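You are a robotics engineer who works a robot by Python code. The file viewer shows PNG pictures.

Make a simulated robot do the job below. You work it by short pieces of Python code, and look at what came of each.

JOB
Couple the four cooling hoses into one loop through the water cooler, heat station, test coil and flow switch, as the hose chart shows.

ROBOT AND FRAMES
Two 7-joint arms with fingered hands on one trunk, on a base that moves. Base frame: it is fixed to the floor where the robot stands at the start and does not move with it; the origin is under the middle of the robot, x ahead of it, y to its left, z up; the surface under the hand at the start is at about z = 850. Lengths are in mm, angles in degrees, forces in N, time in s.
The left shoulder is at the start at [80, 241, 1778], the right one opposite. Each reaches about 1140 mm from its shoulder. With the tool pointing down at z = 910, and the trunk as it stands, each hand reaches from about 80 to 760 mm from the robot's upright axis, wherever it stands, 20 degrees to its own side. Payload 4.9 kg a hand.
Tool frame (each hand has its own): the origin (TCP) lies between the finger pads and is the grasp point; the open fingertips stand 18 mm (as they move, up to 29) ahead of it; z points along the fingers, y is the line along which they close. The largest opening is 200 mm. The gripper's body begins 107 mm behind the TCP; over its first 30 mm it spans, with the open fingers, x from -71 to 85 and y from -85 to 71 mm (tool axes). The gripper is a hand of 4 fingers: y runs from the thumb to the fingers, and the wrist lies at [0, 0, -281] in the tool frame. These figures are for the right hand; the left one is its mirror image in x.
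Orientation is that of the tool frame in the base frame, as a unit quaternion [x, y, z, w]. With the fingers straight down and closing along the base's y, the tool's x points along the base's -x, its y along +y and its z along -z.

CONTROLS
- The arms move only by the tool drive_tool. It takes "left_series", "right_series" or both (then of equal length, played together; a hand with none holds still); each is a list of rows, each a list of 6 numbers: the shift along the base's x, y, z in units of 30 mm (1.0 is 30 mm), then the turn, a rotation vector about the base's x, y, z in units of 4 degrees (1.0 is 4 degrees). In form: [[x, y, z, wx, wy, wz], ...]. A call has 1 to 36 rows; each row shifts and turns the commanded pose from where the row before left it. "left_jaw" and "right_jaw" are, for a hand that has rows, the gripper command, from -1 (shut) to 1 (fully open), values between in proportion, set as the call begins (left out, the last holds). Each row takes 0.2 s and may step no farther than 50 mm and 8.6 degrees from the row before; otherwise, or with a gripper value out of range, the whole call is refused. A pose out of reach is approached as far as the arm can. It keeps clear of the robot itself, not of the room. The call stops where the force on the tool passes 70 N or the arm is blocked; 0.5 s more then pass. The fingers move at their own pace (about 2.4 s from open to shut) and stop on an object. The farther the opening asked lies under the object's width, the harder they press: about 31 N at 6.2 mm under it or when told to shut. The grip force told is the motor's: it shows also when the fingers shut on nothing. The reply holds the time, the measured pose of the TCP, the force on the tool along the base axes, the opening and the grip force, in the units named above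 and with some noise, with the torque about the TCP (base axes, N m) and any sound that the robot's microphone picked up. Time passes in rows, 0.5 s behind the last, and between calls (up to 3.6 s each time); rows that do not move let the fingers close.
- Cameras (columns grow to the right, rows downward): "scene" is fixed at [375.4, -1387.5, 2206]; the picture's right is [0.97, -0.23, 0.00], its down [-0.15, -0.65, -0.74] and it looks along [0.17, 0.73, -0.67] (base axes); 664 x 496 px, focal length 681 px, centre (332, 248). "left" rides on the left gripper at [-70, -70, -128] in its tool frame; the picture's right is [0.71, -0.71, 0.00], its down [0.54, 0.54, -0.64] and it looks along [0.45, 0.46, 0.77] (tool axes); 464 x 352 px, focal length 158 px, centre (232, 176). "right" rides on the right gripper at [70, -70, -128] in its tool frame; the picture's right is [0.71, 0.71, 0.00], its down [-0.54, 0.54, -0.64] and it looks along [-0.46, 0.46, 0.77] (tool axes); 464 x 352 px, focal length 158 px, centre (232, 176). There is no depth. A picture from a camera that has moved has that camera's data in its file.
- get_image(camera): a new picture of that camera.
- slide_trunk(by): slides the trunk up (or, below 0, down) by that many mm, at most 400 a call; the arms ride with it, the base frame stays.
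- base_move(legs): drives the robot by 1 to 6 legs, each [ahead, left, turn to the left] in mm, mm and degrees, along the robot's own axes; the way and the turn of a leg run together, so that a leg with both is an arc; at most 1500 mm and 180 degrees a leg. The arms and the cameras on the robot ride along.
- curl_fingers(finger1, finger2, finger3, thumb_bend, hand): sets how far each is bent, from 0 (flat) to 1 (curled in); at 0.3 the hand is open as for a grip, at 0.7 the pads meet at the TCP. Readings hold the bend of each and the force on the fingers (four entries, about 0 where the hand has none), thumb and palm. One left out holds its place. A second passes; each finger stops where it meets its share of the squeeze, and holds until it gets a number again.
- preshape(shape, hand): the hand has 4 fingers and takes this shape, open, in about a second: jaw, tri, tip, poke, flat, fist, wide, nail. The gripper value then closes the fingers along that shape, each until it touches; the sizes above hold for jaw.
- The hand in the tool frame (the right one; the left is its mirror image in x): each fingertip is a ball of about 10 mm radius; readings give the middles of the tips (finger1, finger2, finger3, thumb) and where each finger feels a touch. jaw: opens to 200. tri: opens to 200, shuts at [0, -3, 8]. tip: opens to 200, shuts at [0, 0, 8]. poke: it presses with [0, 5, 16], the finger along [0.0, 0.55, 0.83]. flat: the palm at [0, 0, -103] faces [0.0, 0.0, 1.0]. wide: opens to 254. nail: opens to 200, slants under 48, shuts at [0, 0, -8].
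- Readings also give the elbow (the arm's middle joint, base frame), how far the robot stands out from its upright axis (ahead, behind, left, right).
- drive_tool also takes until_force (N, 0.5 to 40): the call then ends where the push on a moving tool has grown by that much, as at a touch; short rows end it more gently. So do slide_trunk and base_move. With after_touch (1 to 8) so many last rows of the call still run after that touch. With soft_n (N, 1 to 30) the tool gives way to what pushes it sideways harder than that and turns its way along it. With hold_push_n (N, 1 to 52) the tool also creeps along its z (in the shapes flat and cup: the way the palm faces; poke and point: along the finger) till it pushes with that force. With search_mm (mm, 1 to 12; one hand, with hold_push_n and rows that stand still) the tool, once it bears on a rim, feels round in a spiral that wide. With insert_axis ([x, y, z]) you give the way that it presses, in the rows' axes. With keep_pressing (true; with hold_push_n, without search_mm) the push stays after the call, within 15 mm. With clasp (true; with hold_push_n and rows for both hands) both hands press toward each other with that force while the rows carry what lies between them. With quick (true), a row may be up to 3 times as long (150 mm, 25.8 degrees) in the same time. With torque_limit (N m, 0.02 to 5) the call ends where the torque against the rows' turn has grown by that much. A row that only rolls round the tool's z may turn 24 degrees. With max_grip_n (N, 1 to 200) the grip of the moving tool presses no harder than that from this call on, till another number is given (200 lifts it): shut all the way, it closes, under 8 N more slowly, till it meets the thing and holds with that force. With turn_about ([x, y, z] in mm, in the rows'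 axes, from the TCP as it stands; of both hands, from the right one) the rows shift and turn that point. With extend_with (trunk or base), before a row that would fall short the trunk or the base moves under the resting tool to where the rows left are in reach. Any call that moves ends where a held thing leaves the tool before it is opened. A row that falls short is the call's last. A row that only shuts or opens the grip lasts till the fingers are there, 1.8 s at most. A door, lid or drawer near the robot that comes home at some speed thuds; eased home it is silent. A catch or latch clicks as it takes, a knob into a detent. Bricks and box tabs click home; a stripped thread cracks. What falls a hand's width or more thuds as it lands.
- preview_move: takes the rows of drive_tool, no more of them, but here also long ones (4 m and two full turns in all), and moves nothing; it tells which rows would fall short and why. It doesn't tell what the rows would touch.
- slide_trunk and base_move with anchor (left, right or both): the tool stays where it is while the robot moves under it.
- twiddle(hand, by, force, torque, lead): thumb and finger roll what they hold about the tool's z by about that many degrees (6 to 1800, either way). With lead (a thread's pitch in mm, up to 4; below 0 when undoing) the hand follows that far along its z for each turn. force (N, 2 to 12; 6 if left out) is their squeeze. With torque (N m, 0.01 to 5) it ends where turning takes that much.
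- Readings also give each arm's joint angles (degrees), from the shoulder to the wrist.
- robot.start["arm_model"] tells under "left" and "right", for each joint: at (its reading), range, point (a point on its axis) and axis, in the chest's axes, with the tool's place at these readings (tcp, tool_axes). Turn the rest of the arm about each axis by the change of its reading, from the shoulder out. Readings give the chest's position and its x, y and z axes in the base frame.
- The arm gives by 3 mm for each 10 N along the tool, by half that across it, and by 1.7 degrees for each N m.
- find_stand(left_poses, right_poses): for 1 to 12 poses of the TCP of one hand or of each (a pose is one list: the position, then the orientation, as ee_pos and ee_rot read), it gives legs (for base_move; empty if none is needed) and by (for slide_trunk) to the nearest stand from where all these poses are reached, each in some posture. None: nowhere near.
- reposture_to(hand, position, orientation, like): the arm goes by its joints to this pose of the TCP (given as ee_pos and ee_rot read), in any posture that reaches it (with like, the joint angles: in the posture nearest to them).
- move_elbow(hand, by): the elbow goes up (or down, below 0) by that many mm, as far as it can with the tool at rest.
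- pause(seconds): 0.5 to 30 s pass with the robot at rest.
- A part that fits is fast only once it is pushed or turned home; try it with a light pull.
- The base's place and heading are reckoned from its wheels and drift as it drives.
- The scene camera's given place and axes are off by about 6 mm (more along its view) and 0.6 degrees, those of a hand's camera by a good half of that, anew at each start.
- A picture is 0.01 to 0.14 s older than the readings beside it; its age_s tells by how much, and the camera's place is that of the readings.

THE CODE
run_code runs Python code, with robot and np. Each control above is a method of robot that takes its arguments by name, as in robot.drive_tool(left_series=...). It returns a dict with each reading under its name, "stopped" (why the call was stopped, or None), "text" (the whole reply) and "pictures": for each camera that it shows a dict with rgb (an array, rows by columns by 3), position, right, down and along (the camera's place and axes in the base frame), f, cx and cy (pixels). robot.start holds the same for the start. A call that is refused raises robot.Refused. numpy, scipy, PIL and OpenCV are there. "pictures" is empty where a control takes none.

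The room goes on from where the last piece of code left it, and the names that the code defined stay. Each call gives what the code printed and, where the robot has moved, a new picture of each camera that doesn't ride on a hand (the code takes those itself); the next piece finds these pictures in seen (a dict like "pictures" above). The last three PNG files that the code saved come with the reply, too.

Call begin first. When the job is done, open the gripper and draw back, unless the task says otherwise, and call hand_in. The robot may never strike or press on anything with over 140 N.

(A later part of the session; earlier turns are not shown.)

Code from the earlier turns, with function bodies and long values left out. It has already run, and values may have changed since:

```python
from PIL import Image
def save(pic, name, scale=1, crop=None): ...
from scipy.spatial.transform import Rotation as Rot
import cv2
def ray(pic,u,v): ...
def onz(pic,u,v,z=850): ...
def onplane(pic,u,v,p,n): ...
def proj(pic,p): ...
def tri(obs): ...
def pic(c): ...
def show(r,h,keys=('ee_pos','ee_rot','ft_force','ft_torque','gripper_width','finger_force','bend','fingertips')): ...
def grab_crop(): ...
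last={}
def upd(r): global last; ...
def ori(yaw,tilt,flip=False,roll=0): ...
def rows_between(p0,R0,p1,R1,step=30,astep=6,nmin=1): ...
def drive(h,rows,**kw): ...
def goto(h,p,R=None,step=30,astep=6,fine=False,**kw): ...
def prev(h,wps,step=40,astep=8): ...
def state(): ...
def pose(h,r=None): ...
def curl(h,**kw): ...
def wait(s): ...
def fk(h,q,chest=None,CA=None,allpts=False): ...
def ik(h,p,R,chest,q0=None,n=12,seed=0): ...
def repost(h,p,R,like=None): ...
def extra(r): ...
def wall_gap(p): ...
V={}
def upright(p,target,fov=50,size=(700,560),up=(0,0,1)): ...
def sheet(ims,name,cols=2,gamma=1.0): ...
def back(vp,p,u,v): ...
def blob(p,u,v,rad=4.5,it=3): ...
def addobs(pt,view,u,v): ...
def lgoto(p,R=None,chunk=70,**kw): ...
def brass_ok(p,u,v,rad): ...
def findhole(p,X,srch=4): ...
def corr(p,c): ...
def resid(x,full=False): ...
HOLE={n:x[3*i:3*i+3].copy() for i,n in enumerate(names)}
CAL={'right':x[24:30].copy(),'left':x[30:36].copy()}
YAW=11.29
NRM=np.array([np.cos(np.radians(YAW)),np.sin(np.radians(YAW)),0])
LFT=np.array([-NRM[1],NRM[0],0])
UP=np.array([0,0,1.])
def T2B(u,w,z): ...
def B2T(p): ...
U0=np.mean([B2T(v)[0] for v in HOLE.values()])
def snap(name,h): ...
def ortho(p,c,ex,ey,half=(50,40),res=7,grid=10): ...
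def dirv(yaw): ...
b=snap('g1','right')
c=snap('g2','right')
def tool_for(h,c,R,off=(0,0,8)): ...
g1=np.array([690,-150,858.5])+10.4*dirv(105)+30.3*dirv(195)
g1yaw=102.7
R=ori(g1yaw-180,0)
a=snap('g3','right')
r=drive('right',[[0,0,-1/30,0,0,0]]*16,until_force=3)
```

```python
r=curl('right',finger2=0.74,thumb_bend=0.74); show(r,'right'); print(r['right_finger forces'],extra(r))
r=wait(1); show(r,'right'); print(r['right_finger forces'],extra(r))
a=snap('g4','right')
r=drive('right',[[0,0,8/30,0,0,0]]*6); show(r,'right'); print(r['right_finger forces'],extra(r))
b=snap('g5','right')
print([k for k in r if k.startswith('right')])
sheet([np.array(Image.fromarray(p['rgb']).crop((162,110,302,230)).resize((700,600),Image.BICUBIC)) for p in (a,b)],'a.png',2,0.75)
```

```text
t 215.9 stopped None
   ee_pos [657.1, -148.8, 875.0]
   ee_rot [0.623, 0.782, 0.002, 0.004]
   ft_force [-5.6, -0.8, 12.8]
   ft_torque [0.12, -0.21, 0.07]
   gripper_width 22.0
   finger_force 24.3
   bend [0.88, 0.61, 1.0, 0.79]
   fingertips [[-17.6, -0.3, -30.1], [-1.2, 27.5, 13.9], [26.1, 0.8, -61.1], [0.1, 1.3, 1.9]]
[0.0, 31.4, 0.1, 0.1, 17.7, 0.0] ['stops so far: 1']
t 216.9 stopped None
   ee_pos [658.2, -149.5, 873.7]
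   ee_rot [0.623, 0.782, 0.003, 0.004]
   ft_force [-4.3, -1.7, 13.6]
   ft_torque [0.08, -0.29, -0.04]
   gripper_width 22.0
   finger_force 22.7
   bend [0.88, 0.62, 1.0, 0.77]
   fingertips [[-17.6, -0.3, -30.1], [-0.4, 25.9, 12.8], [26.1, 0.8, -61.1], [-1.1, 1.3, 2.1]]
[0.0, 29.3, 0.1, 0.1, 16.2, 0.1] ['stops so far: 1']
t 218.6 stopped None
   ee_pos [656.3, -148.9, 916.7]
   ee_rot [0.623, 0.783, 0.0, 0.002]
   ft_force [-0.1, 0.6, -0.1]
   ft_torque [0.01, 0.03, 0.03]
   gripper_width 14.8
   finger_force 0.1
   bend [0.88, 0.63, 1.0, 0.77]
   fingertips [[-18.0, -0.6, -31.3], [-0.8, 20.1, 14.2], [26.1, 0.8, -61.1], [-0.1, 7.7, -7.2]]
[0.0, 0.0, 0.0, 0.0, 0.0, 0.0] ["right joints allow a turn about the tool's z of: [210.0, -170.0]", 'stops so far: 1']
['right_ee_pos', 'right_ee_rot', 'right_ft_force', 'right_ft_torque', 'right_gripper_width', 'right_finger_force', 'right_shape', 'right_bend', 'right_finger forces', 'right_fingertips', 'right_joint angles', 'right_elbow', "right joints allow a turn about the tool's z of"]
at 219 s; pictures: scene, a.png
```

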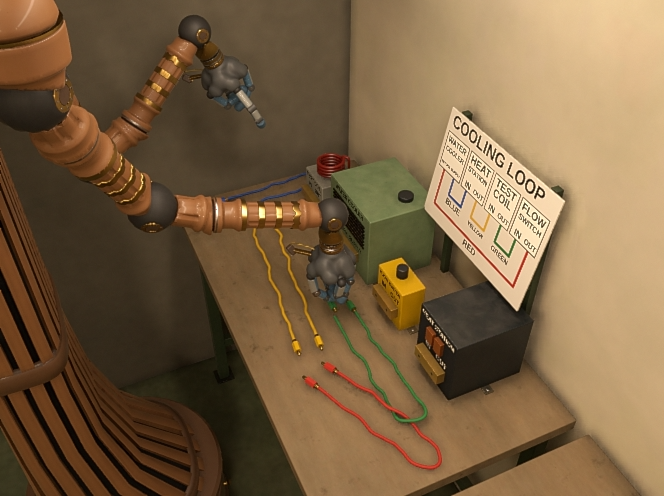

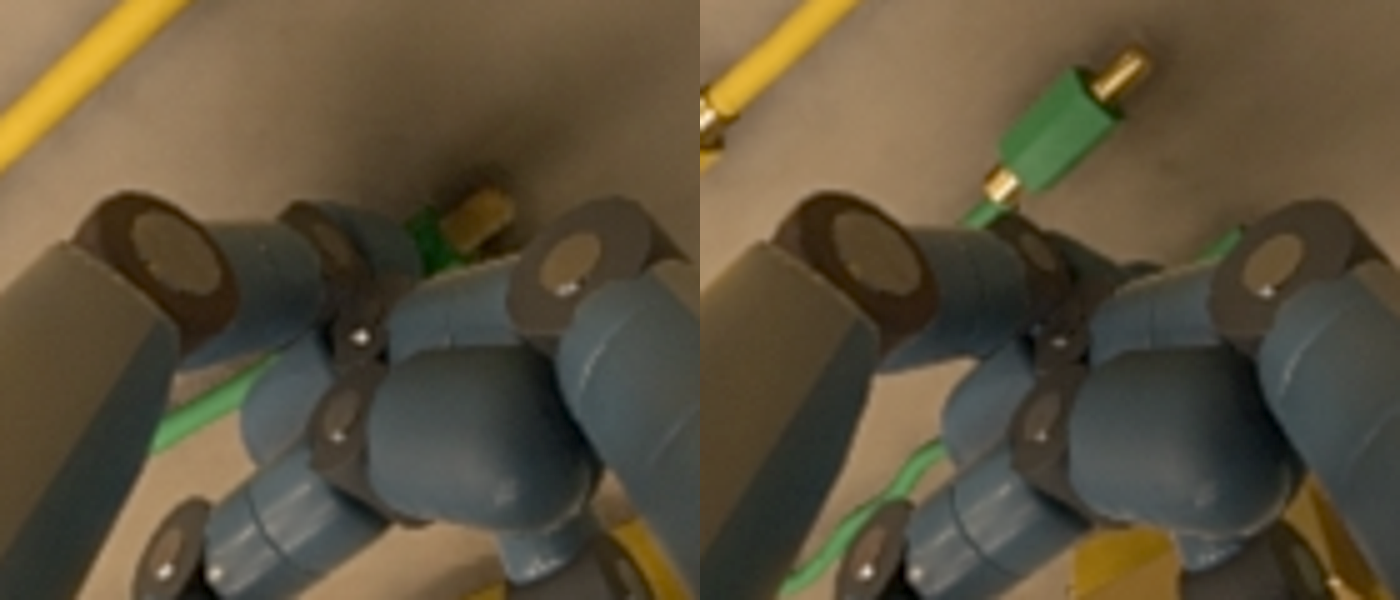

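```python
def fs(r,h='right'):
    t=r[h+'_fingertips']; print('  bend',r[h+'_bend'],'f2',t[1],'th',t[3],'F',r[h+'_finger forces'],'w',r[h+'_gripper_width'],'ft',r[h+'_ft_force'],'z',r[h+'_ee_pos'][2])
fs(curl('right',finger2=0.55,thumb_bend=0.55)); fs(wait(1))
for b in (0.58,0.6,0.62,0.63,0.64,0.65,0.66,0.67,0.68,0.69):
    print(b,end=''); fs(curl('right',finger2=b,thumb_bend=b))
for b in (0.66,0.64,0.62,0.6):
    print(b,end=''); fs(curl('right',finger2=b,thumb_bend=b))
fs(wait(1))
```

```text
bend [0.89, 0.56, 1.0, 0.34] f2 [0.4, 41.2, 11.8] th [0.3, -41.6, 5.8] F [0.0, 0.0, 0.1, 0.1, 0.0, 0.1] w 43.7 ft [0.2, 0.3, -0.6] z 916.8
  bend [0.89, 0.55, 1.0, 0.55] f2 [0.0, 47.0, 9.3] th [-0.4, -47.6, 8.2] F [0.0, 0.1, 0.0, 0.0, 0.1, 0.0] w 49.1 ft [0.5, 0.1, -0.2] z 916.8
0.58  bend [0.89, 0.57, 1.0, 0.57] f2 [0.2, 43.5, 7.9] th [0.1, -38.6, 6.8] F [0.0, 0.1, 0.0, 0.0, 0.0, 0.1] w 43.2 ft [0.5, 0.5, -0.5] z 916.8
0.6  bend [0.89, 0.6, 1.0, 0.61] f2 [0.3, 34.4, 7.8] th [0.4, -31.1, 6.1] F [0.0, 0.0, 0.1, 0.0, 0.0, 0.1] w 36.7 ft [1.0, -0.5, 0.1] z 916.8
0.62  bend [0.89, 0.62, 1.0, 0.63] f2 [-0.3, 29.9, 8.1] th [-0.2, -26.1, 6.7] F [0.0, 0.1, 0.0, 0.0, 0.0, 0.1] w 33.7 ft [-0.9, 0.1, -1.1] z 916.8
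0.63  bend [0.89, 0.63, 1.0, 0.64] f2 [0.0, 27.0, 8.5] th [-0.2, -24.4, 6.5] F [0.0, 0.0, 0.0, 0.0, 0.0, 0.0] w 32.7 ft [-0.3, 0.1, -0.4] z 916.8
0.64  bend [0.89, 0.64, 1.0, 0.65] f2 [0.1, 24.8, 8.0] th [0.1, -21.2, 5.7] F [0.0, 0.0, 0.0, 0.1, 0.0, 0.1] w 31.1 ft [-0.1, 0.2, 0.1] z 916.8
0.65  bend [0.89, 0.65, 1.0, 0.66] f2 [-0.4, 22.2, 8.1] th [-0.2, -19.0, 5.0] F [0.1, 0.0, 0.0, 0.0, 0.0, 0.1] w 29.6 ft [0.2, -0.1, 0.5] z 916.8
0.66  bend [0.89, 0.66, 1.0, 0.68] f2 [0.1, 20.1, 8.2] th [-0.4, -16.1, 5.0] F [0.0, 0.0, 0.0, 0.0, 0.0, 0.0] w 28.8 ft [-1.4, -0.2, 0.8] z 916.8
0.67  bend [0.89, 0.67, 1.0, 0.68] f2 [-0.3, 18.9, 7.8] th [-0.8, -13.2, 4.8] F [0.1, 0.0, 0.0, 0.0, 0.1, 0.0] w 28.0 ft [-0.5, 0.0, -0.1] z 916.8
0.68  bend [0.89, 0.68, 1.0, 0.69] f2 [-0.3, 15.1, 8.4] th [-0.3, -11.6, 4.8] F [0.0, 0.0, 0.1, 0.1, 0.0, 0.1] w 27.1 ft [-0.4, 0.1, -0.6] z 916.8
0.69  bend [0.89, 0.69, 1.0, 0.7] f2 [-0.4, 12.9, 7.9] th [0.1, -8.8, 5.1] F [0.0, 0.0, 0.0, 0.1, 0.0, 0.0] w 26.5 ft [0.4, 1.1, 0.0] z 916.8
0.66  bend [0.89, 0.66, 1.0, 0.66] f2 [0.3, 19.7, 8.2] th [0.3, -15.3, 4.6] F [0.0, 0.0, 0.0, 0.0, 0.0, 0.1] w 28.0 ft [0.8, 0.2, 0.4] z 916.7
0.64  bend [0.89, 0.64, 1.0, 0.65] f2 [0.1, 24.9, 8.4] th [-0.4, -20.5, 4.5] F [0.0, 0.1, 0.0, 0.0, 0.1, 0.0] w 30.4 ft [-0.1, -0.9, -0.8] z 916.8
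0.62  bend [0.89, 0.62, 1.0, 0.63] f2 [-0.1, 29.9, 7.6] th [-0.4, -24.6, 4.9] F [0.0, 0.0, 0.0, 0.0, 0.0, 0.0] w 32.9 ft [-0.1, 0.3, -0.1] z 916.8
0.6  bend [0.89, 0.6, 1.0, 0.61] f2 [0.5, 33.9, 8.5] th [0.0, -29.8, 4.0] F [0.0, 0.0, 0.0, 0.0, 0.1, 0.1] w 35.7 ft [0.0, -0.5, -0.7] z 916.8
  bend [0.89, 0.6, 1.0, 0.61] f2 [0.5, 33.9, 8.5] th [0.0, -29.8, 4.0] F [0.0, 0.0, 0.1, 0.0, 0.1, 0.0] w 35.7 ft [-0.8, 0.3, -0.1] z 916.8
at 235 s; pictures: scene
```

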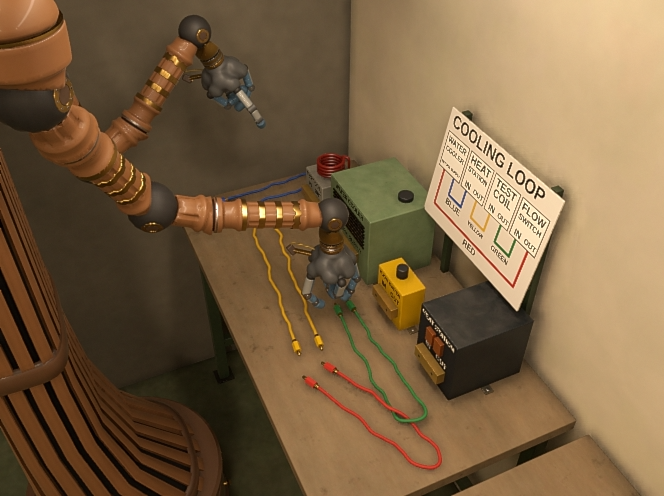

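```python
goto('right',T2B(560,-274,1000))
r=upd(robot.preshape(shape='tip',hand='right')); fs(r); fs(wait(1.5))
r=drive('right',[[0]*6]*8,right_jaw=-0.6); fs(r); fs(wait(.5))
curl('right',finger3=1.0,finger1=0.5); fs(wait(2.5))
curl('right',finger1=0.86); fs(wait(1.5)); print(last['right_fingertips'])
for b in (0.63,0.64,0.65,0.66,0.67,0.64,0.62):
    print(b,end=''); fs(curl('right',finger2=b,thumb_bend=b))
a=snap('g6','right')
sheet([ortho(a,g1,dirv(g1yaw),dirv(g1yaw+90),(50,40),6)],'a.png',1)
```

```text
bend [0.0, 0.48, 0.0, 0.48] f2 [-0.2, 63.4, 7.5] th [-0.2, -63.7, 9.0] F [0.0, 0.1, 0.1, 0.0, 0.1, 0.0] w 108.5 ft [-0.2, -0.3, 0.3] z 1000.2
  bend [0.0, 0.3, 0.0, 0.3] f2 [0.0, 109.6, 7.8] th [0.4, -110.4, 8.2] F [0.0, 0.0, 0.0, 0.1, 0.0, 0.1] w 199.7 ft [0.5, -0.3, -0.5] z 1000.2
  bend [0.0, 0.62, 0.0, 0.62] f2 [0.0, 30.2, 7.0] th [-0.2, -30.4, 8.3] F [0.0, 0.0, 0.0, 0.1, 0.0, 0.1] w 39.6 ft [0.7, 0.5, -0.4] z 1000.2
  bend [0.0, 0.62, 0.0, 0.62] f2 [0.0, 30.2, 7.0] th [-0.2, -30.4, 8.3] F [0.0, 0.1, 0.0, 0.0, 0.1, 0.1] w 39.6 ft [0.1, 0.5, 0.3] z 1000.2
  bend [0.47, 0.62, 0.81, 0.62] f2 [0.0, 30.2, 7.0] th [-0.2, -30.4, 8.3] F [0.0, 0.0, 0.0, 0.0, 0.0, 0.1] w 57.9 ft [-1.1, -0.3, -0.3] z 1000.2
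  bend [0.84, 0.62, 1.0, 0.63] f2 [0.0, 30.2, 7.0] th [-0.2, -30.4, 8.3] F [0.0, 0.1, 0.0, 0.1, 0.0, 0.1] w 28.9 ft [-0.2, -0.1, 0.4] z 1000.2
[[-14.6, 0.2, -20.8], [0.0, 30.2, 7.0], [24.8, 0.0, -56.4], [-0.2, -30.4, 8.3]]
0.63  bend [0.84, 0.63, 1.0, 0.64] f2 [-0.5, 28.3, 8.6] th [0.3, -23.1, 4.8] F [0.0, 0.1, 0.1, 0.0, 0.1, 0.0] w 22.6 ft [0.0, 0.8, -0.4] z 1000.2
0.64  bend [0.84, 0.64, 1.0, 0.65] f2 [0.3, 24.9, 8.3] th [0.1, -21.6, 4.9] F [0.1, 0.0, 0.0, 0.0, 0.0, 0.0] w 21.7 ft [0.8, -0.2, -0.3] z 1000.2
0.65  bend [0.84, 0.65, 1.0, 0.66] f2 [-0.3, 22.2, 7.6] th [-0.3, -18.4, 6.2] F [0.0, 0.1, 0.0, 0.0, 0.0, 0.1] w 20.1 ft [-0.2, -0.4, 0.4] z 1000.2
0.66  bend [0.84, 0.66, 1.0, 0.68] f2 [0.1, 20.5, 7.3] th [0.5, -16.3, 5.3] F [0.0, 0.0, 0.1, 0.0, 0.0, 0.0] w 18.7 ft [-0.3, -0.1, 0.8] z 1000.2
0.67  bend [0.84, 0.67, 1.0, 0.69] f2 [-0.5, 16.4, 8.5] th [0.3, -13.0, 5.1] F [0.0, 0.1, 0.0, 0.0, 0.0, 0.0] w 17.7 ft [-0.4, -0.2, -0.1] z 1000.2
0.64  bend [0.84, 0.64, 1.0, 0.64] f2 [0.1, 24.9, 8.4] th [0.4, -21.2, 4.5] F [0.1, 0.1, 0.0, 0.1, 0.0, 0.1] w 20.8 ft [0.2, 0.1, 0.6] z 1000.2
0.62  bend [0.84, 0.62, 1.0, 0.63] f2 [0.6, 29.7, 7.6] th [-0.2, -25.3, 5.2] F [0.1, 0.0, 0.0, 0.0, 0.0, 0.0] w 24.0 ft [-0.4, 0.5, -0.3] z 1000.2
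at 257 s; pictures: scene, a.png
```

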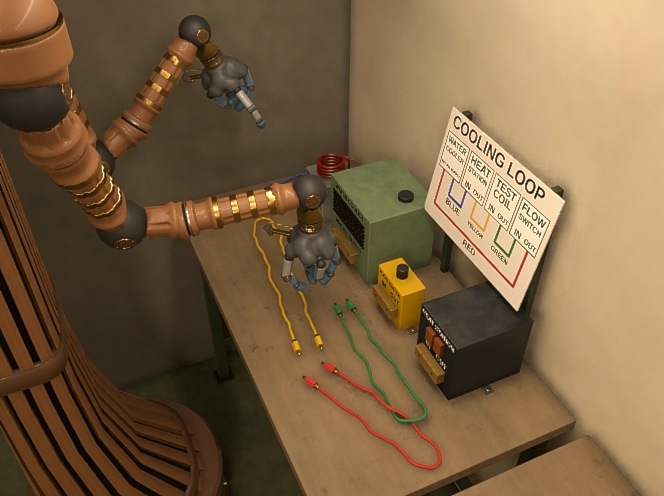

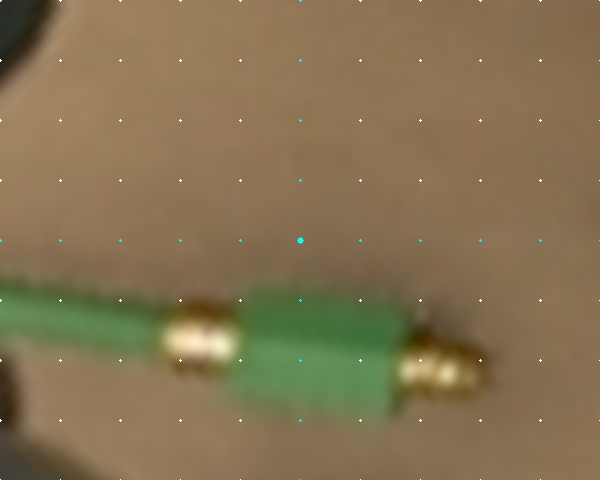

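```python
def ft(r,h='right'):
    print('  bend',r[h+'_bend'],'tips',r[h+'_fingertips'],'F',r[h+'_finger forces'],'ft',r[h+'_ft_force'],'z',r[h+'_ee_pos'][2])
goto('right',T2B(560,-274,1030))
curl('right',finger1=0.5,finger2=0.5,thumb_bend=0.5); wait(1.5)
curl('right',finger3=0.5); ft(wait(2))
curl('right',finger2=1.0); ft(wait(3))
curl('right',thumb_bend=0.87); ft(wait(3))
for b in (0.6,0.62,0.63,0.64,0.65,0.66,0.67,0.68,0.64,0.62):
    print(b,end=''); ft(curl('right',finger1=b,finger3=b))
a=snap('g6','right'); save(a,'r.png',2)
```

```text
bend [0.5, 0.5, 0.5, 0.5] tips [[58.7, -0.1, 7.6], [0.5, 59.8, 7.8], [-59.2, 0.6, 7.7], [0.0, -59.9, 8.5]] F [0.0, 0.1, 0.0, 0.0, 0.0, 0.0] ft [0.1, -0.7, 0.3] z 1030.1
  bend [0.5, 1.0, 0.5, 0.5] tips [[58.7, -0.1, 7.6], [-0.3, -26.2, -57.5], [-59.2, 0.6, 7.7], [0.0, -59.9, 8.5]] F [0.1, 0.1, 0.0, 0.0, 0.0, 0.1] ft [-0.2, 0.5, 0.4] z 1030.1
  bend [0.5, 1.0, 0.5, 0.85] tips [[58.7, -0.1, 7.6], [0.2, -24.4, -57.0], [-59.2, 0.6, 7.7], [0.6, 14.2, -13.7]] F [0.1, 0.0, 0.1, 0.0, 0.1, 0.0] ft [0.6, 0.2, -0.2] z 1030.1
0.6  bend [0.6, 1.0, 0.6, 0.84] tips [[35.6, -0.4, 8.2], [0.4, -23.5, -58.2], [-35.7, -0.6, 7.6], [0.0, 18.0, -19.2]] F [0.0, 0.0, 0.0, 0.0, 0.0, 0.0] ft [0.2, 0.4, -0.5] z 1030.1
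0.62  bend [0.62, 1.0, 0.62, 0.85] tips [[30.3, -0.1, 7.3], [0.4, -23.5, -58.2], [-29.4, -0.7, 8.4], [-0.9, 18.4, -17.5]] F [0.0, 0.1, 0.0, 0.1, 0.0, 0.1] ft [-0.2, -0.2, 0.9] z 1030.1
0.63  bend [0.63, 1.0, 0.63, 0.83] tips [[27.4, -0.4, 7.4], [1.1, -24.2, -59.7], [-28.1, 0.3, 7.8], [-0.9, 18.4, -17.5]] F [0.1, 0.0, 0.1, 0.0, 0.0, 0.0] ft [0.5, 0.1, 0.3] z 1030.1
0.64  bend [0.64, 1.0, 0.64, 0.85] tips [[25.0, 0.1, 7.8], [-0.3, -23.1, -57.9], [-24.7, -0.5, 8.6], [-0.8, 16.4, -18.5]] F [0.0, 0.1, 0.0, 0.0, 0.0, 0.2] ft [-0.7, -0.1, 0.6] z 1030.1
0.65  bend [0.65, 1.0, 0.65, 0.86] tips [[22.0, 0.3, 8.8], [0.0, -22.4, -58.7], [-22.8, 0.5, 8.0], [0.3, 18.9, -17.9]] F [0.0, 0.0, 0.1, 0.1, 0.1, 0.1] ft [-0.7, -0.4, -0.5] z 1030.1
0.66  bend [0.66, 1.0, 0.66, 0.86] tips [[20.1, 0.6, 8.8], [0.0, -22.4, -58.7], [-19.7, 0.3, 7.9], [0.3, 18.9, -17.9]] F [0.0, 0.0, 0.0, 0.0, 0.0, 0.1] ft [-0.5, 0.3, 0.7] z 1030.1
0.67  bend [0.67, 1.0, 0.67, 0.86] tips [[17.2, 0.3, 8.1], [0.0, -22.4, -58.7], [-17.3, 0.3, 7.9], [-0.2, 18.0, -18.6]] F [0.0, 0.0, 0.0, 0.0, 0.1, 0.0] ft [0.3, -0.3, 0.0] z 1030.1
0.68  bend [0.68, 1.0, 0.68, 0.85] tips [[13.2, 0.0, 8.1], [0.0, -22.4, -58.7], [-14.8, -0.3, 7.9], [0.1, 18.5, -20.8]] F [0.0, 0.0, 0.1, 0.1, 0.1, 0.1] ft [0.1, -0.4, 0.3] z 1030.1
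0.64  bend [0.64, 1.0, 0.64, 0.85] tips [[24.9, 0.6, 7.2], [0.0, -22.4, -58.7], [-25.7, -0.6, 8.1], [0.1, 18.5, -20.8]] F [0.1, 0.0, 0.0, 0.0, 0.0, 0.0] ft [0.0, 0.1, 1.1] z 1030.1
0.62  bend [0.62, 1.0, 0.62, 0.85] tips [[29.5, -0.1, 7.7], [-0.1, -24.3, -59.1], [-30.2, -0.2, 8.5], [-0.5, 17.2, -17.8]] F [0.1, 0.1, 0.0, 0.0, 0.0, 0.0] ft [-0.3, -0.5, 0.7] z 1030.1
at 284 s; pictures: scene, r.png
```

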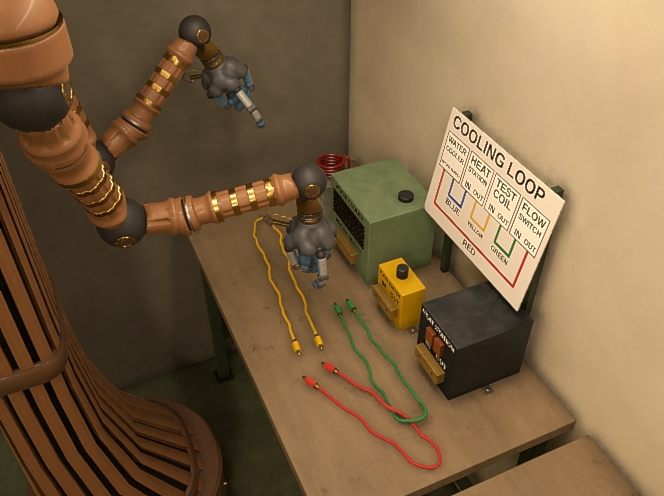

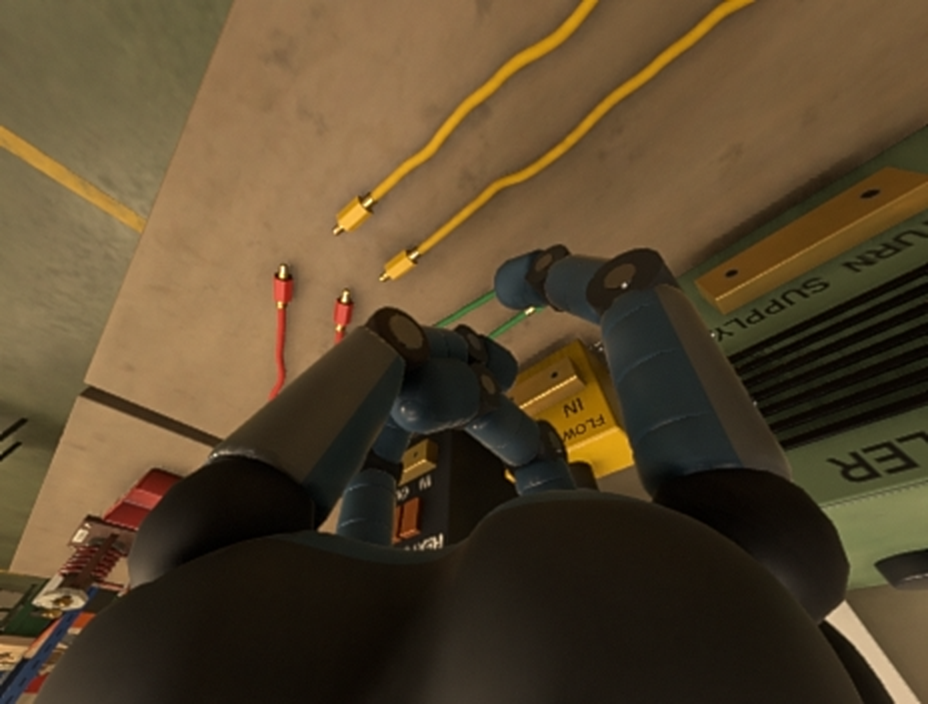

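```python
curl('right',thumb_bend=0.95); ft(wait(2))
def gori(yaw,tilt,fwd='f2',roll=0):
    """pinch along tool x; fwd: which tucked finger is on the nose side"""
    ps,th=np.radians(yaw),np.radians(tilt)
    z=np.array([np.sin(th)*np.cos(ps),np.sin(th)*np.sin(ps),-np.cos(th)])
    x=np.array([-np.sin(ps),np.cos(ps),0.])
    if fwd!='f2': x=-x
    R=Rot.from_matrix(np.c_[x,np.cross(z,x),z])
    if roll: R=Rot.from_rotvec(np.radians(roll)*np.array([np.cos(ps),np.sin(ps),0]))*R
    return R
print(gori(0,0).as_matrix())
g1=g1+2*dirv(102.7)-19*dirv(192.7); g1yaw=96
R=gori(g1yaw,0)
curl('right',finger1=0.64,finger3=0.64)
r=goto('right',g1+[-20,0,120],R); print(r['right_joint angles'],r['right_elbow'])
r=goto('right',g1+[0,0,50],R,fine=True); wait(.5); ft(last)
a=snap('g3','right')
sheet([ortho(a,g1,dirv(g1yaw),dirv(g1yaw+90),(60,55),6)],'a.png',1)
```

```text
bend [0.62, 1.0, 0.62, 0.86] tips [[29.5, -0.1, 7.7], [0.4, -24.2, -60.9], [-30.2, -0.2, 8.5], [0.1, 20.4, -22.4]] F [0.0, 0.0, 0.1, 0.0, 0.0, 0.1] ft [-1.1, -0.2, -0.2] z 1030.1
[[ 0.  1.  0.]
 [ 1.  0.  0.]
 [ 0.  0. -1.]]
[-49.4, 21.3, 54.5, 79.8, -16.7, -92.5, -88.8] [244.2, -207.8, 1285.0]
  bend [0.64, 1.0, 0.64, 0.86] tips [[24.8, -0.3, 8.0], [0.2, -23.4, -60.9], [-24.6, 0.6, 8.5], [-0.2, 19.9, -24.4]] F [0.1, 0.0, 0.1, 0.0, 0.0, 0.0] ft [0.2, 0.9, -0.1] z 908.0
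at 294 s; pictures: scene, a.png
```

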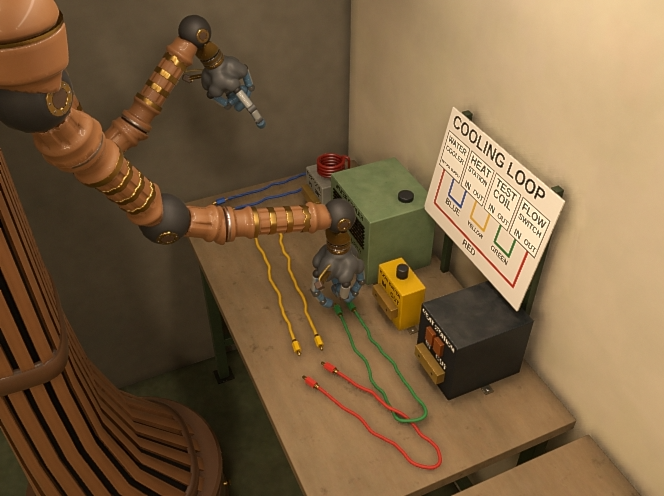

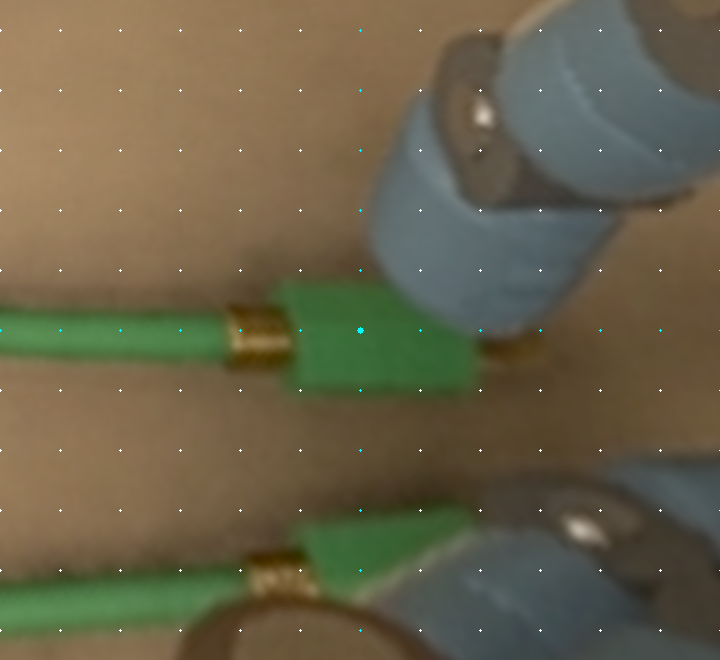

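```python
g1=g1+2.5*dirv(g1yaw)-1.2*dirv(g1yaw+90); g1yaw=95
R=gori(g1yaw,0)
c=g1+4.6*dirv(g1yaw+90)-2*dirv(g1yaw)
goto('right',[c[0],c[1],888],R,fine=True); ft(last); print(last['right_ee_pos'],c)
r=goto('right',[c[0],c[1],869.8],R,step=2,until_force=3); ft(r); print(last['right_ee_pos'])
r=goto('right',[c[0]+3*dirv(g1yaw-90)[0],c[1]+3*dirv(g1yaw-90)[1],869.8],R,step=2,until_force=3); ft(r); print(last['right_ee_pos'])
for b in (0.655,0.665,0.672,0.68):
    print(b,end=''); ft(curl('right',finger1=b,finger3=b))
    if min(last['right_finger forces'][0],last['right_finger forces'][2])>10: break
```

```text
bend [0.64, 1.0, 0.64, 0.85] tips [[24.8, -0.3, 8.0], [0.1, -23.5, -62.1], [-24.6, 0.6, 8.5], [-0.2, 19.9, -24.4]] F [0.0, 0.0, 0.0, 0.0, 0.0, 0.0] ft [0.4, 0.3, -0.6] z 888.1
[672.5, -141.6, 888.1] [ 672.66 -141.45  858.5 ]
  bend [0.64, 1.0, 0.64, 0.86] tips [[24.8, -0.3, 8.0], [0.1, -23.5, -62.1], [-24.9, -0.7, 8.9], [-0.1, 19.7, -22.9]] F [0.1, 0.2, 1.8, 0.0, 0.0, 0.0] ft [0.5, 0.3, 2.5] z 870.0
[672.6, -142.4, 870.0]
  bend [0.64, 1.0, 0.64, 0.85] tips [[24.8, -0.3, 8.0], [0.1, -23.5, -62.1], [-24.7, 0.0, 8.0], [-0.1, 19.7, -22.9]] F [0.0, 0.0, 0.1, 0.0, 0.0, 0.1] ft [-0.1, -0.1, 0.5] z 869.6
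[675.2, -141.5, 869.6]
0.655  bend [0.65, 1.0, 0.65, 0.86] tips [[22.1, 0.2, 7.8], [0.1, -23.6, -62.2], [-22.3, -0.5, 7.5], [-0.7, 19.9, -23.3]] F [0.0, 0.0, 0.1, 0.1, 0.0, 0.0] ft [-0.5, 0.9, -0.2] z 869.6
0.665  bend [0.66, 1.0, 0.66, 0.86] tips [[19.9, 0.3, 8.0], [0.1, -23.6, -62.2], [-19.6, -0.5, 8.0], [0.3, 21.2, -24.7]] F [0.0, 0.0, 0.1, 0.1, 0.1, 0.0] ft [-0.5, -0.3, 0.0] z 869.5
0.672  bend [0.69, 1.0, 0.66, 0.86] tips [[15.1, 1.8, 6.9], [0.1, -23.6, -62.2], [-18.8, -0.1, 8.2], [0.3, 21.2, -24.7]] F [1.9, 0.0, 1.9, 0.1, 0.0, 0.1] ft [0.1, -0.8, -0.1] z 869.5
0.68  bend [0.67, 1.0, 0.68, 0.87] tips [[17.7, 1.1, 6.6], [0.1, -23.6, -62.2], [-13.1, -0.6, 9.9], [-0.4, 20.8, -26.6]] F [3.6, 0.0, 6.5, 0.1, 0.1, 0.0] ft [1.2, 0.3, 4.0] z 870.1
at 303 s; pictures: scene
```

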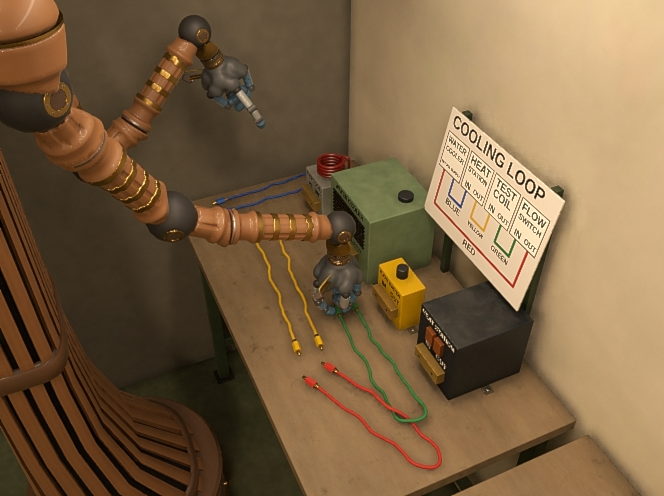

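```python
def zoom(p,c=(232,170),half=(70,60),k=5):
    return np.array(Image.fromarray(np.asarray(p['rgb'])).crop((c[0]-half[0],c[1]-half[1],c[0]+half[0],c[1]+half[1])).resize((2*half[0]*k,2*half[1]*k),Image.BICUBIC))
ims=[zoom(snap('t','right'))]
r=drive('right',[[0,0,4/30,0,0,0]]*4); ft(r); ims.append(zoom(snap('t','right')))
ft(wait(1))
for b in (0.69,0.70):
    print(b,end=''); ft(curl('right',finger1=b,finger3=b)); ft(wait(.5)); ims.append(zoom(snap('t','right')))
sheet(ims,'a.png',2,0.75)
```

```text
STOPPED stopped in row 4 (right hand): the held thing left the tool; the commanded pose is now the measured one
  bend [0.69, 1.0, 0.68, 0.86] tips [[14.0, 0.3, 7.4], [0.1, -23.6, -62.2], [-14.5, 0.2, 8.8], [0.4, 20.7, -25.1]] F [0.0, 0.0, 0.0, 0.0, 0.0, 0.0] ft [0.2, 0.0, 0.2] z 879.5
  bend [0.68, 1.0, 0.68, 0.85] tips [[15.6, 0.0, 8.6], [0.6, -24.0, -62.6], [-14.6, 0.0, 7.6], [-0.4, 21.1, -23.9]] F [0.0, 0.0, 0.0, 0.0, 0.0, 0.0] ft [-0.3, -0.7, -0.3] z 879.8
0.69  bend [0.69, 1.0, 0.69, 0.87] tips [[13.4, 0.0, 8.5], [0.1, -23.1, -62.9], [-11.7, 0.2, 9.7], [0.3, 21.4, -25.9]] F [0.1, 0.0, 0.2, 0.0, 0.1, 0.1] ft [-0.3, -0.6, 0.0] z 879.8
  bend [0.69, 1.0, 0.69, 0.86] tips [[13.4, 0.0, 8.5], [0.0, -23.4, -63.4], [-11.7, 0.2, 9.7], [0.3, 21.4, -25.9]] F [0.1, 0.0, 0.0, 0.1, 0.0, 0.1] ft [-0.6, -0.3, 0.0] z 879.8
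0.7  bend [0.7, 1.0, 0.71, 0.87] tips [[9.2, -1.0, 7.9], [-0.9, -23.0, -61.9], [-7.2, 1.6, 7.5], [0.3, 21.4, -25.9]] F [4.0, 0.0, 0.0, 0.0, 0.0, 0.0] ft [0.8, -0.8, 4.0] z 881.5
  bend [0.69, 1.0, 0.71, 0.87] tips [[10.8, -0.5, 9.1], [-0.3, -23.6, -63.6], [-8.4, 0.8, 7.0], [0.3, 21.4, -25.9]] F [1.7, 0.1, 3.5, 0.0, 0.1, 0.2] ft [-0.2, 0.3, 4.8] z 882.6
at 308 s; pictures: scene, a.png
```

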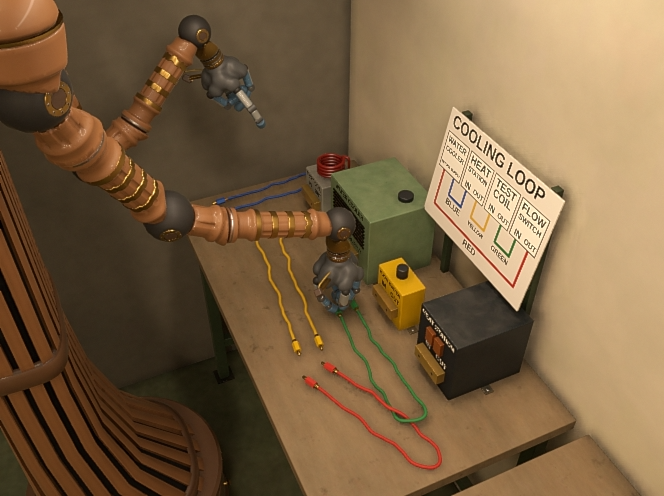

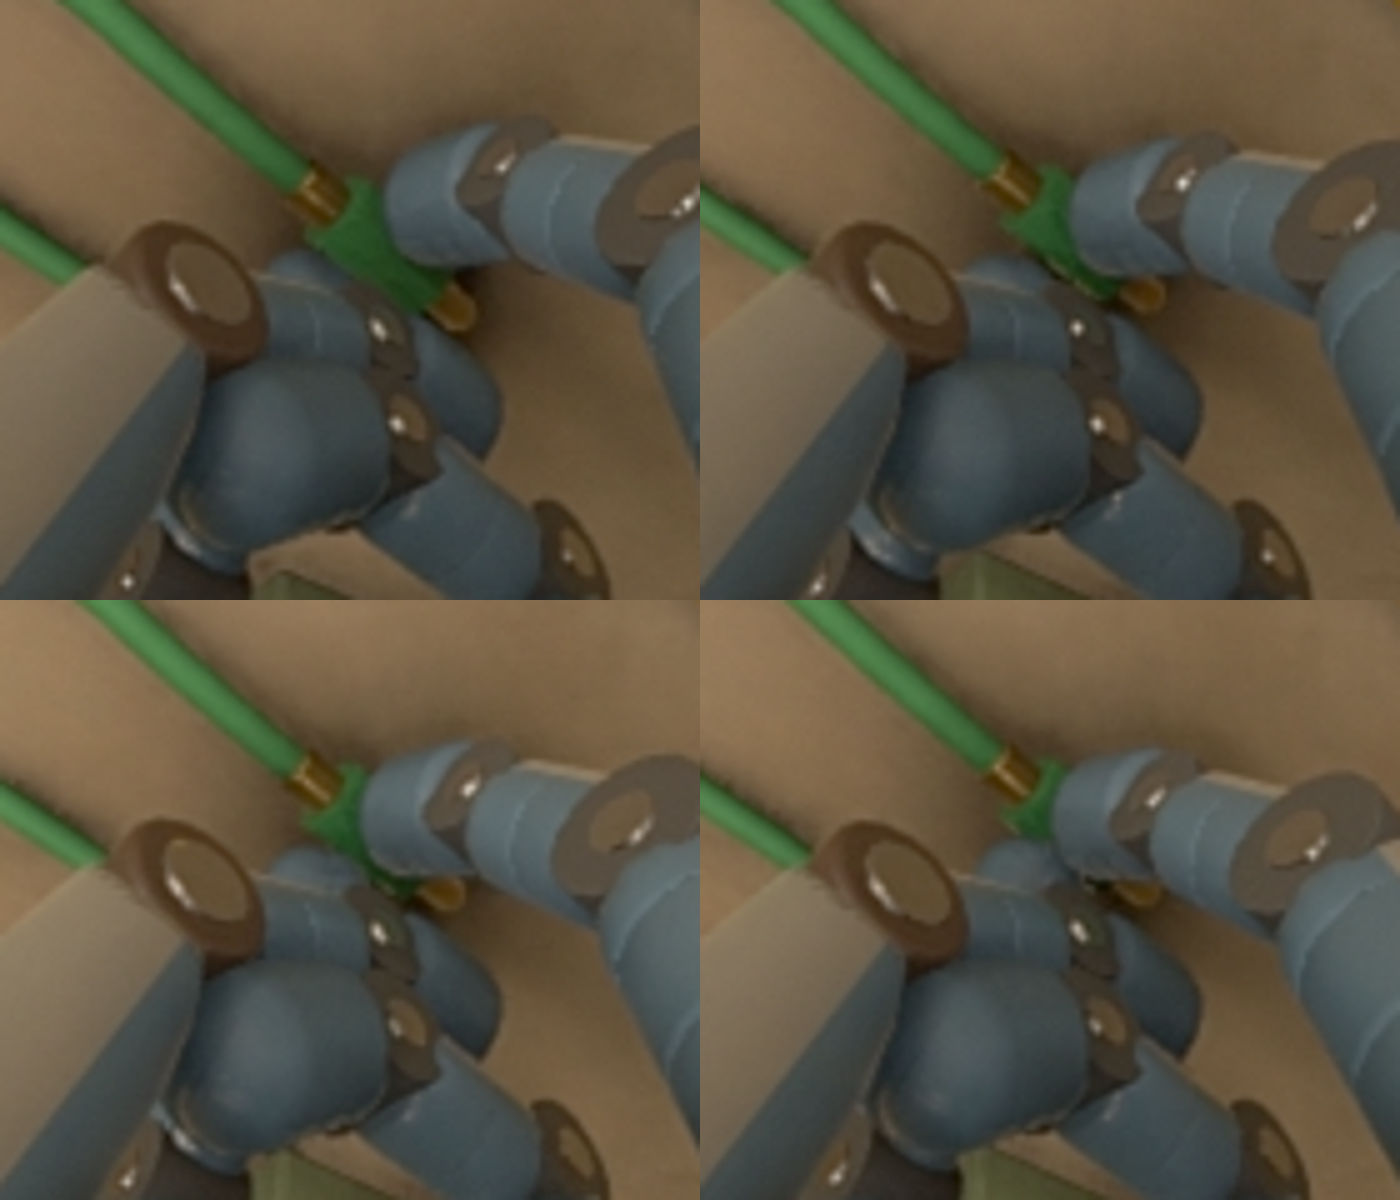

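```python
curl('right',finger1=0.62,finger3=0.62)
goto('right',T2B(635,-274,930))
goto('right',T2B(560,-274,1020),ori(g1yaw-180,0))
upd(robot.preshape(shape='tip',hand='right')); wait(3)
r=drive('right',[[0]*6]*8,right_jaw=-0.72); fs(r)
R=ori(g1yaw-180,0)
goto('right',g1+[0,0,100],R)
r=goto('right',g1+[0,0,50],R,fine=True); wait(.5); ft(last)
a=snap('g3','right')
sheet([ortho(a,g1,dirv(g1yaw),dirv(g1yaw+90),(60,55),6)],'a.png',1)
```

```text
bend [0.0, 0.65, 0.0, 0.64] f2 [-0.2, 22.8, 9.0] th [0.4, -24.2, 7.6] F [0.1, 0.0, 0.1, 0.1, 0.0, 0.0] w 28.2 ft [0.1, 0.5, 0.2] z 1019.3
  bend [0.0, 0.65, 0.0, 0.64] tips [[145.1, -0.3, -12.1], [-0.2, 22.8, 9.0], [-145.8, 0.7, -13.1], [0.4, -24.2, 7.6]] F [0.0, 0.0, 0.0, 0.0, 0.1, 0.0] ft [-0.3, 0.1, -0.1] z 908.5
at 326 s; pictures: scene, a.png
```

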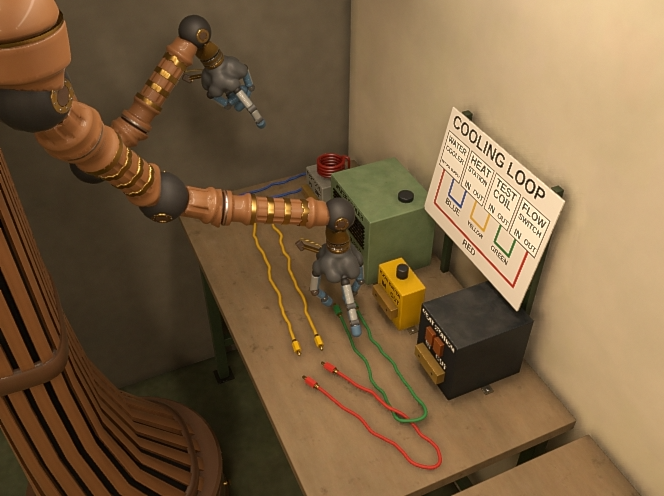

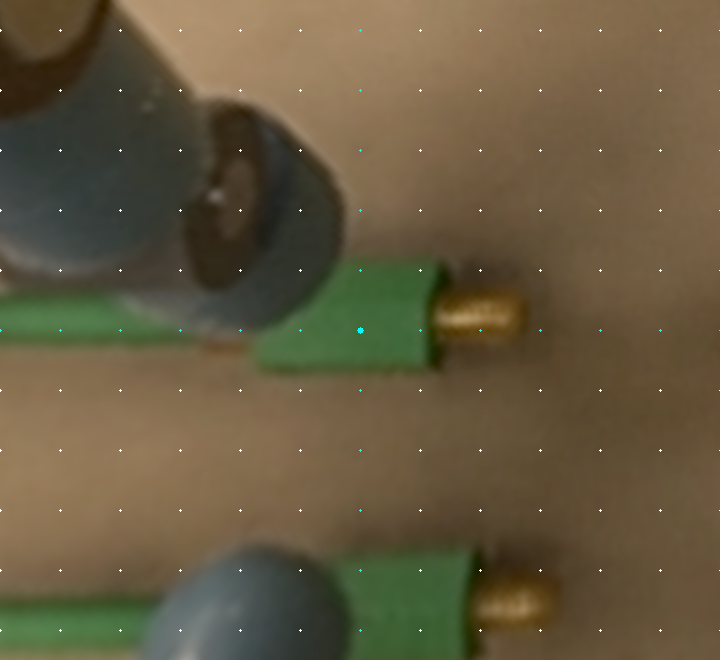

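```python
g1=g1-0.7*dirv(g1yaw)+2.2*dirv(g1yaw+90); g1yaw=95.5
R=ori(g1yaw-180,0); c=g1
goto('right',[c[0],c[1],880],R,fine=True); print(last['right_ee_pos'],c)
r=goto('right',[c[0],c[1],864],R,step=1,until_force=3); fs(r); print(last['right_ee_pos'])
r=drive('right',[[0,0,0.7/30,0,0,0]]); fs(r)
r=drive('right',[[0]*6]*6,right_jaw=-1,max_grip_n=12); fs(r); print(r['right_finger_force'],extra(r))
ims=[zoom(snap('t','right'))]
r=drive('right',[[0,0,6/30,0,0,0]]*5); fs(r); print(r['right_finger_force'],extra(r)); ims.append(zoom(snap('t','right')))
sheet(ims,'a.png',2,0.75)
```

```text
goto err [-3.04 -0.45  0.6 ] 0.2 ["right joints allow a turn about the tool's z of: [190.0, -180.0]", 'stops so far: 1']
[671.9, -140.4, 880.6] [ 674.94 -139.95  858.5 ]
STOPPED stopped in row 14 (right hand): the force on the tool changed by as much as was asked; the commanded pose now lies on the row's line, as far along as the tool got
  goto err [ 0.46 -1.05  5.6 ] 0.1 ["right joints allow a turn about the tool's z of: [190.0, -180.0]", 'stops so far: 1', "stopped in row 14 (right hand): the force on the tool changed by as much as was asked; the commanded pose now lies on the row's line, as far along as the tool got"]
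  bend [0.0, 0.65, 0.0, 0.64] f2 [-0.2, 22.8, 9.0] th [0.4, -24.2, 7.6] F [0.0, 0.0, 0.1, 0.0, 0.5, 0.1] w 28.2 ft [0.3, 0.4, 0.4] z 869.6
[675.4, -141.0, 869.6]
  bend [0.0, 0.65, 0.0, 0.64] f2 [-0.2, 22.8, 9.0] th [0.4, -24.2, 7.6] F [0.0, 0.1, 0.1, 0.0, 0.1, 0.1] w 28.2 ft [0.0, -1.1, -0.5] z 869.9
  bend [0.12, 0.67, 0.14, 0.68] f2 [-0.8, 17.2, 8.7] th [1.0, -15.1, 8.7] F [0.0, 5.6, 0.0, 0.0, 5.6, 0.1] w 10.9 ft [-0.1, -0.5, 1.5] z 870.5
4.8 ["right joints allow a turn about the tool's z of: [190.0, -180.0]", 'stops so far: 1']
STOPPED stopped in row 4 (right hand): the held thing left the tool; the commanded pose is now the measured one
  bend [0.0, 0.7, 0.0, 0.7] f2 [0.4, 9.5, 7.9] th [-0.5, -9.3, 8.0] F [0.0, 0.0, 0.1, 0.0, 0.0, 0.0] w 0.0 ft [-0.2, -0.5, -0.8] z 885.4
4.3 ["right joints allow a turn about the tool's z of: [200.0, -180.0]", 'stops so far: 1', 'stopped in row 4 (right hand): the held thing left the tool; the commanded pose is now the measured one']
at 334 s; pictures: scene, a.png
```

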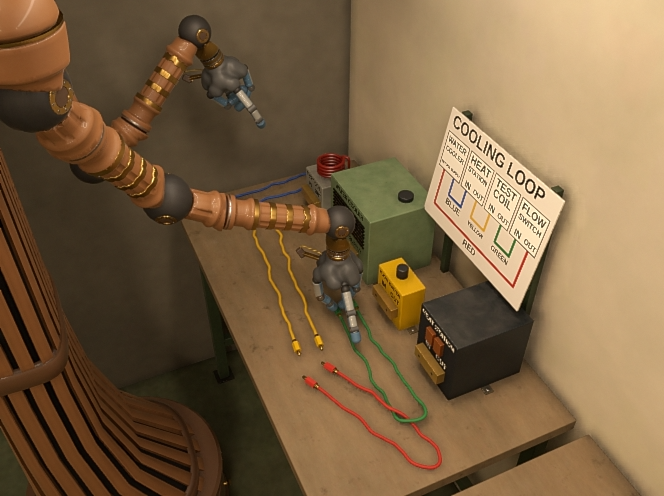

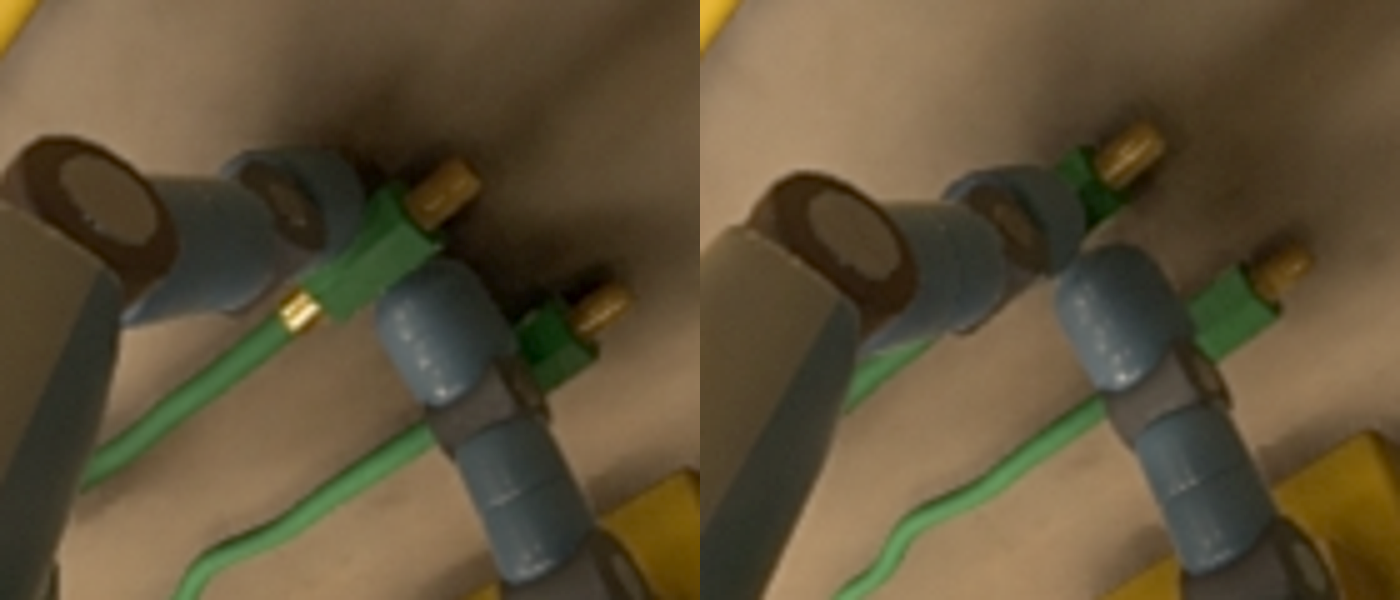

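```python
goto('right',T2B(560,-274,1020),R)
upd(robot.preshape(shape='nail',hand='right')); wait(2)
r=drive('right',[[0]*6]*10,right_jaw=-0.70); fs(r); fs(wait(1))
goto('right',g1+[0,0,90],R)
r=goto('right',g1+[0,0,35],R,fine=True); wait(.5); ft(last)
a=snap('g3','right')
sheet([ortho(a,g1,dirv(g1yaw),dirv(g1yaw+90),(60,55),6),zoom(a)],'a.png',2)
```

```text
bend [0.0, 0.7, 0.0, 0.59] f2 [0.5, 23.8, -7.4] th [0.1, -25.1, -7.8] F [0.0, 0.1, 0.1, 0.0, 0.0, 0.1] w 30.2 ft [0.3, -0.1, 0.2] z 1020.9
  bend [0.0, 0.7, 0.0, 0.59] f2 [0.5, 23.8, -7.4] th [0.1, -25.1, -7.8] F [0.0, 0.1, 0.0, 0.0, 0.0, 0.0] w 30.2 ft [0.3, -0.3, -0.2] z 1020.9
  bend [0.0, 0.7, 0.0, 0.59] tips [[145.7, -0.4, -14.8], [0.5, 23.8, -7.4], [-146.2, 0.1, -12.9], [0.1, -25.1, -7.8]] F [0.0, 0.0, 0.0, 0.0, 0.1, 0.0] ft [-0.2, -0.1, -0.5] z 892.6
at 348 s; pictures: scene, a.png
```

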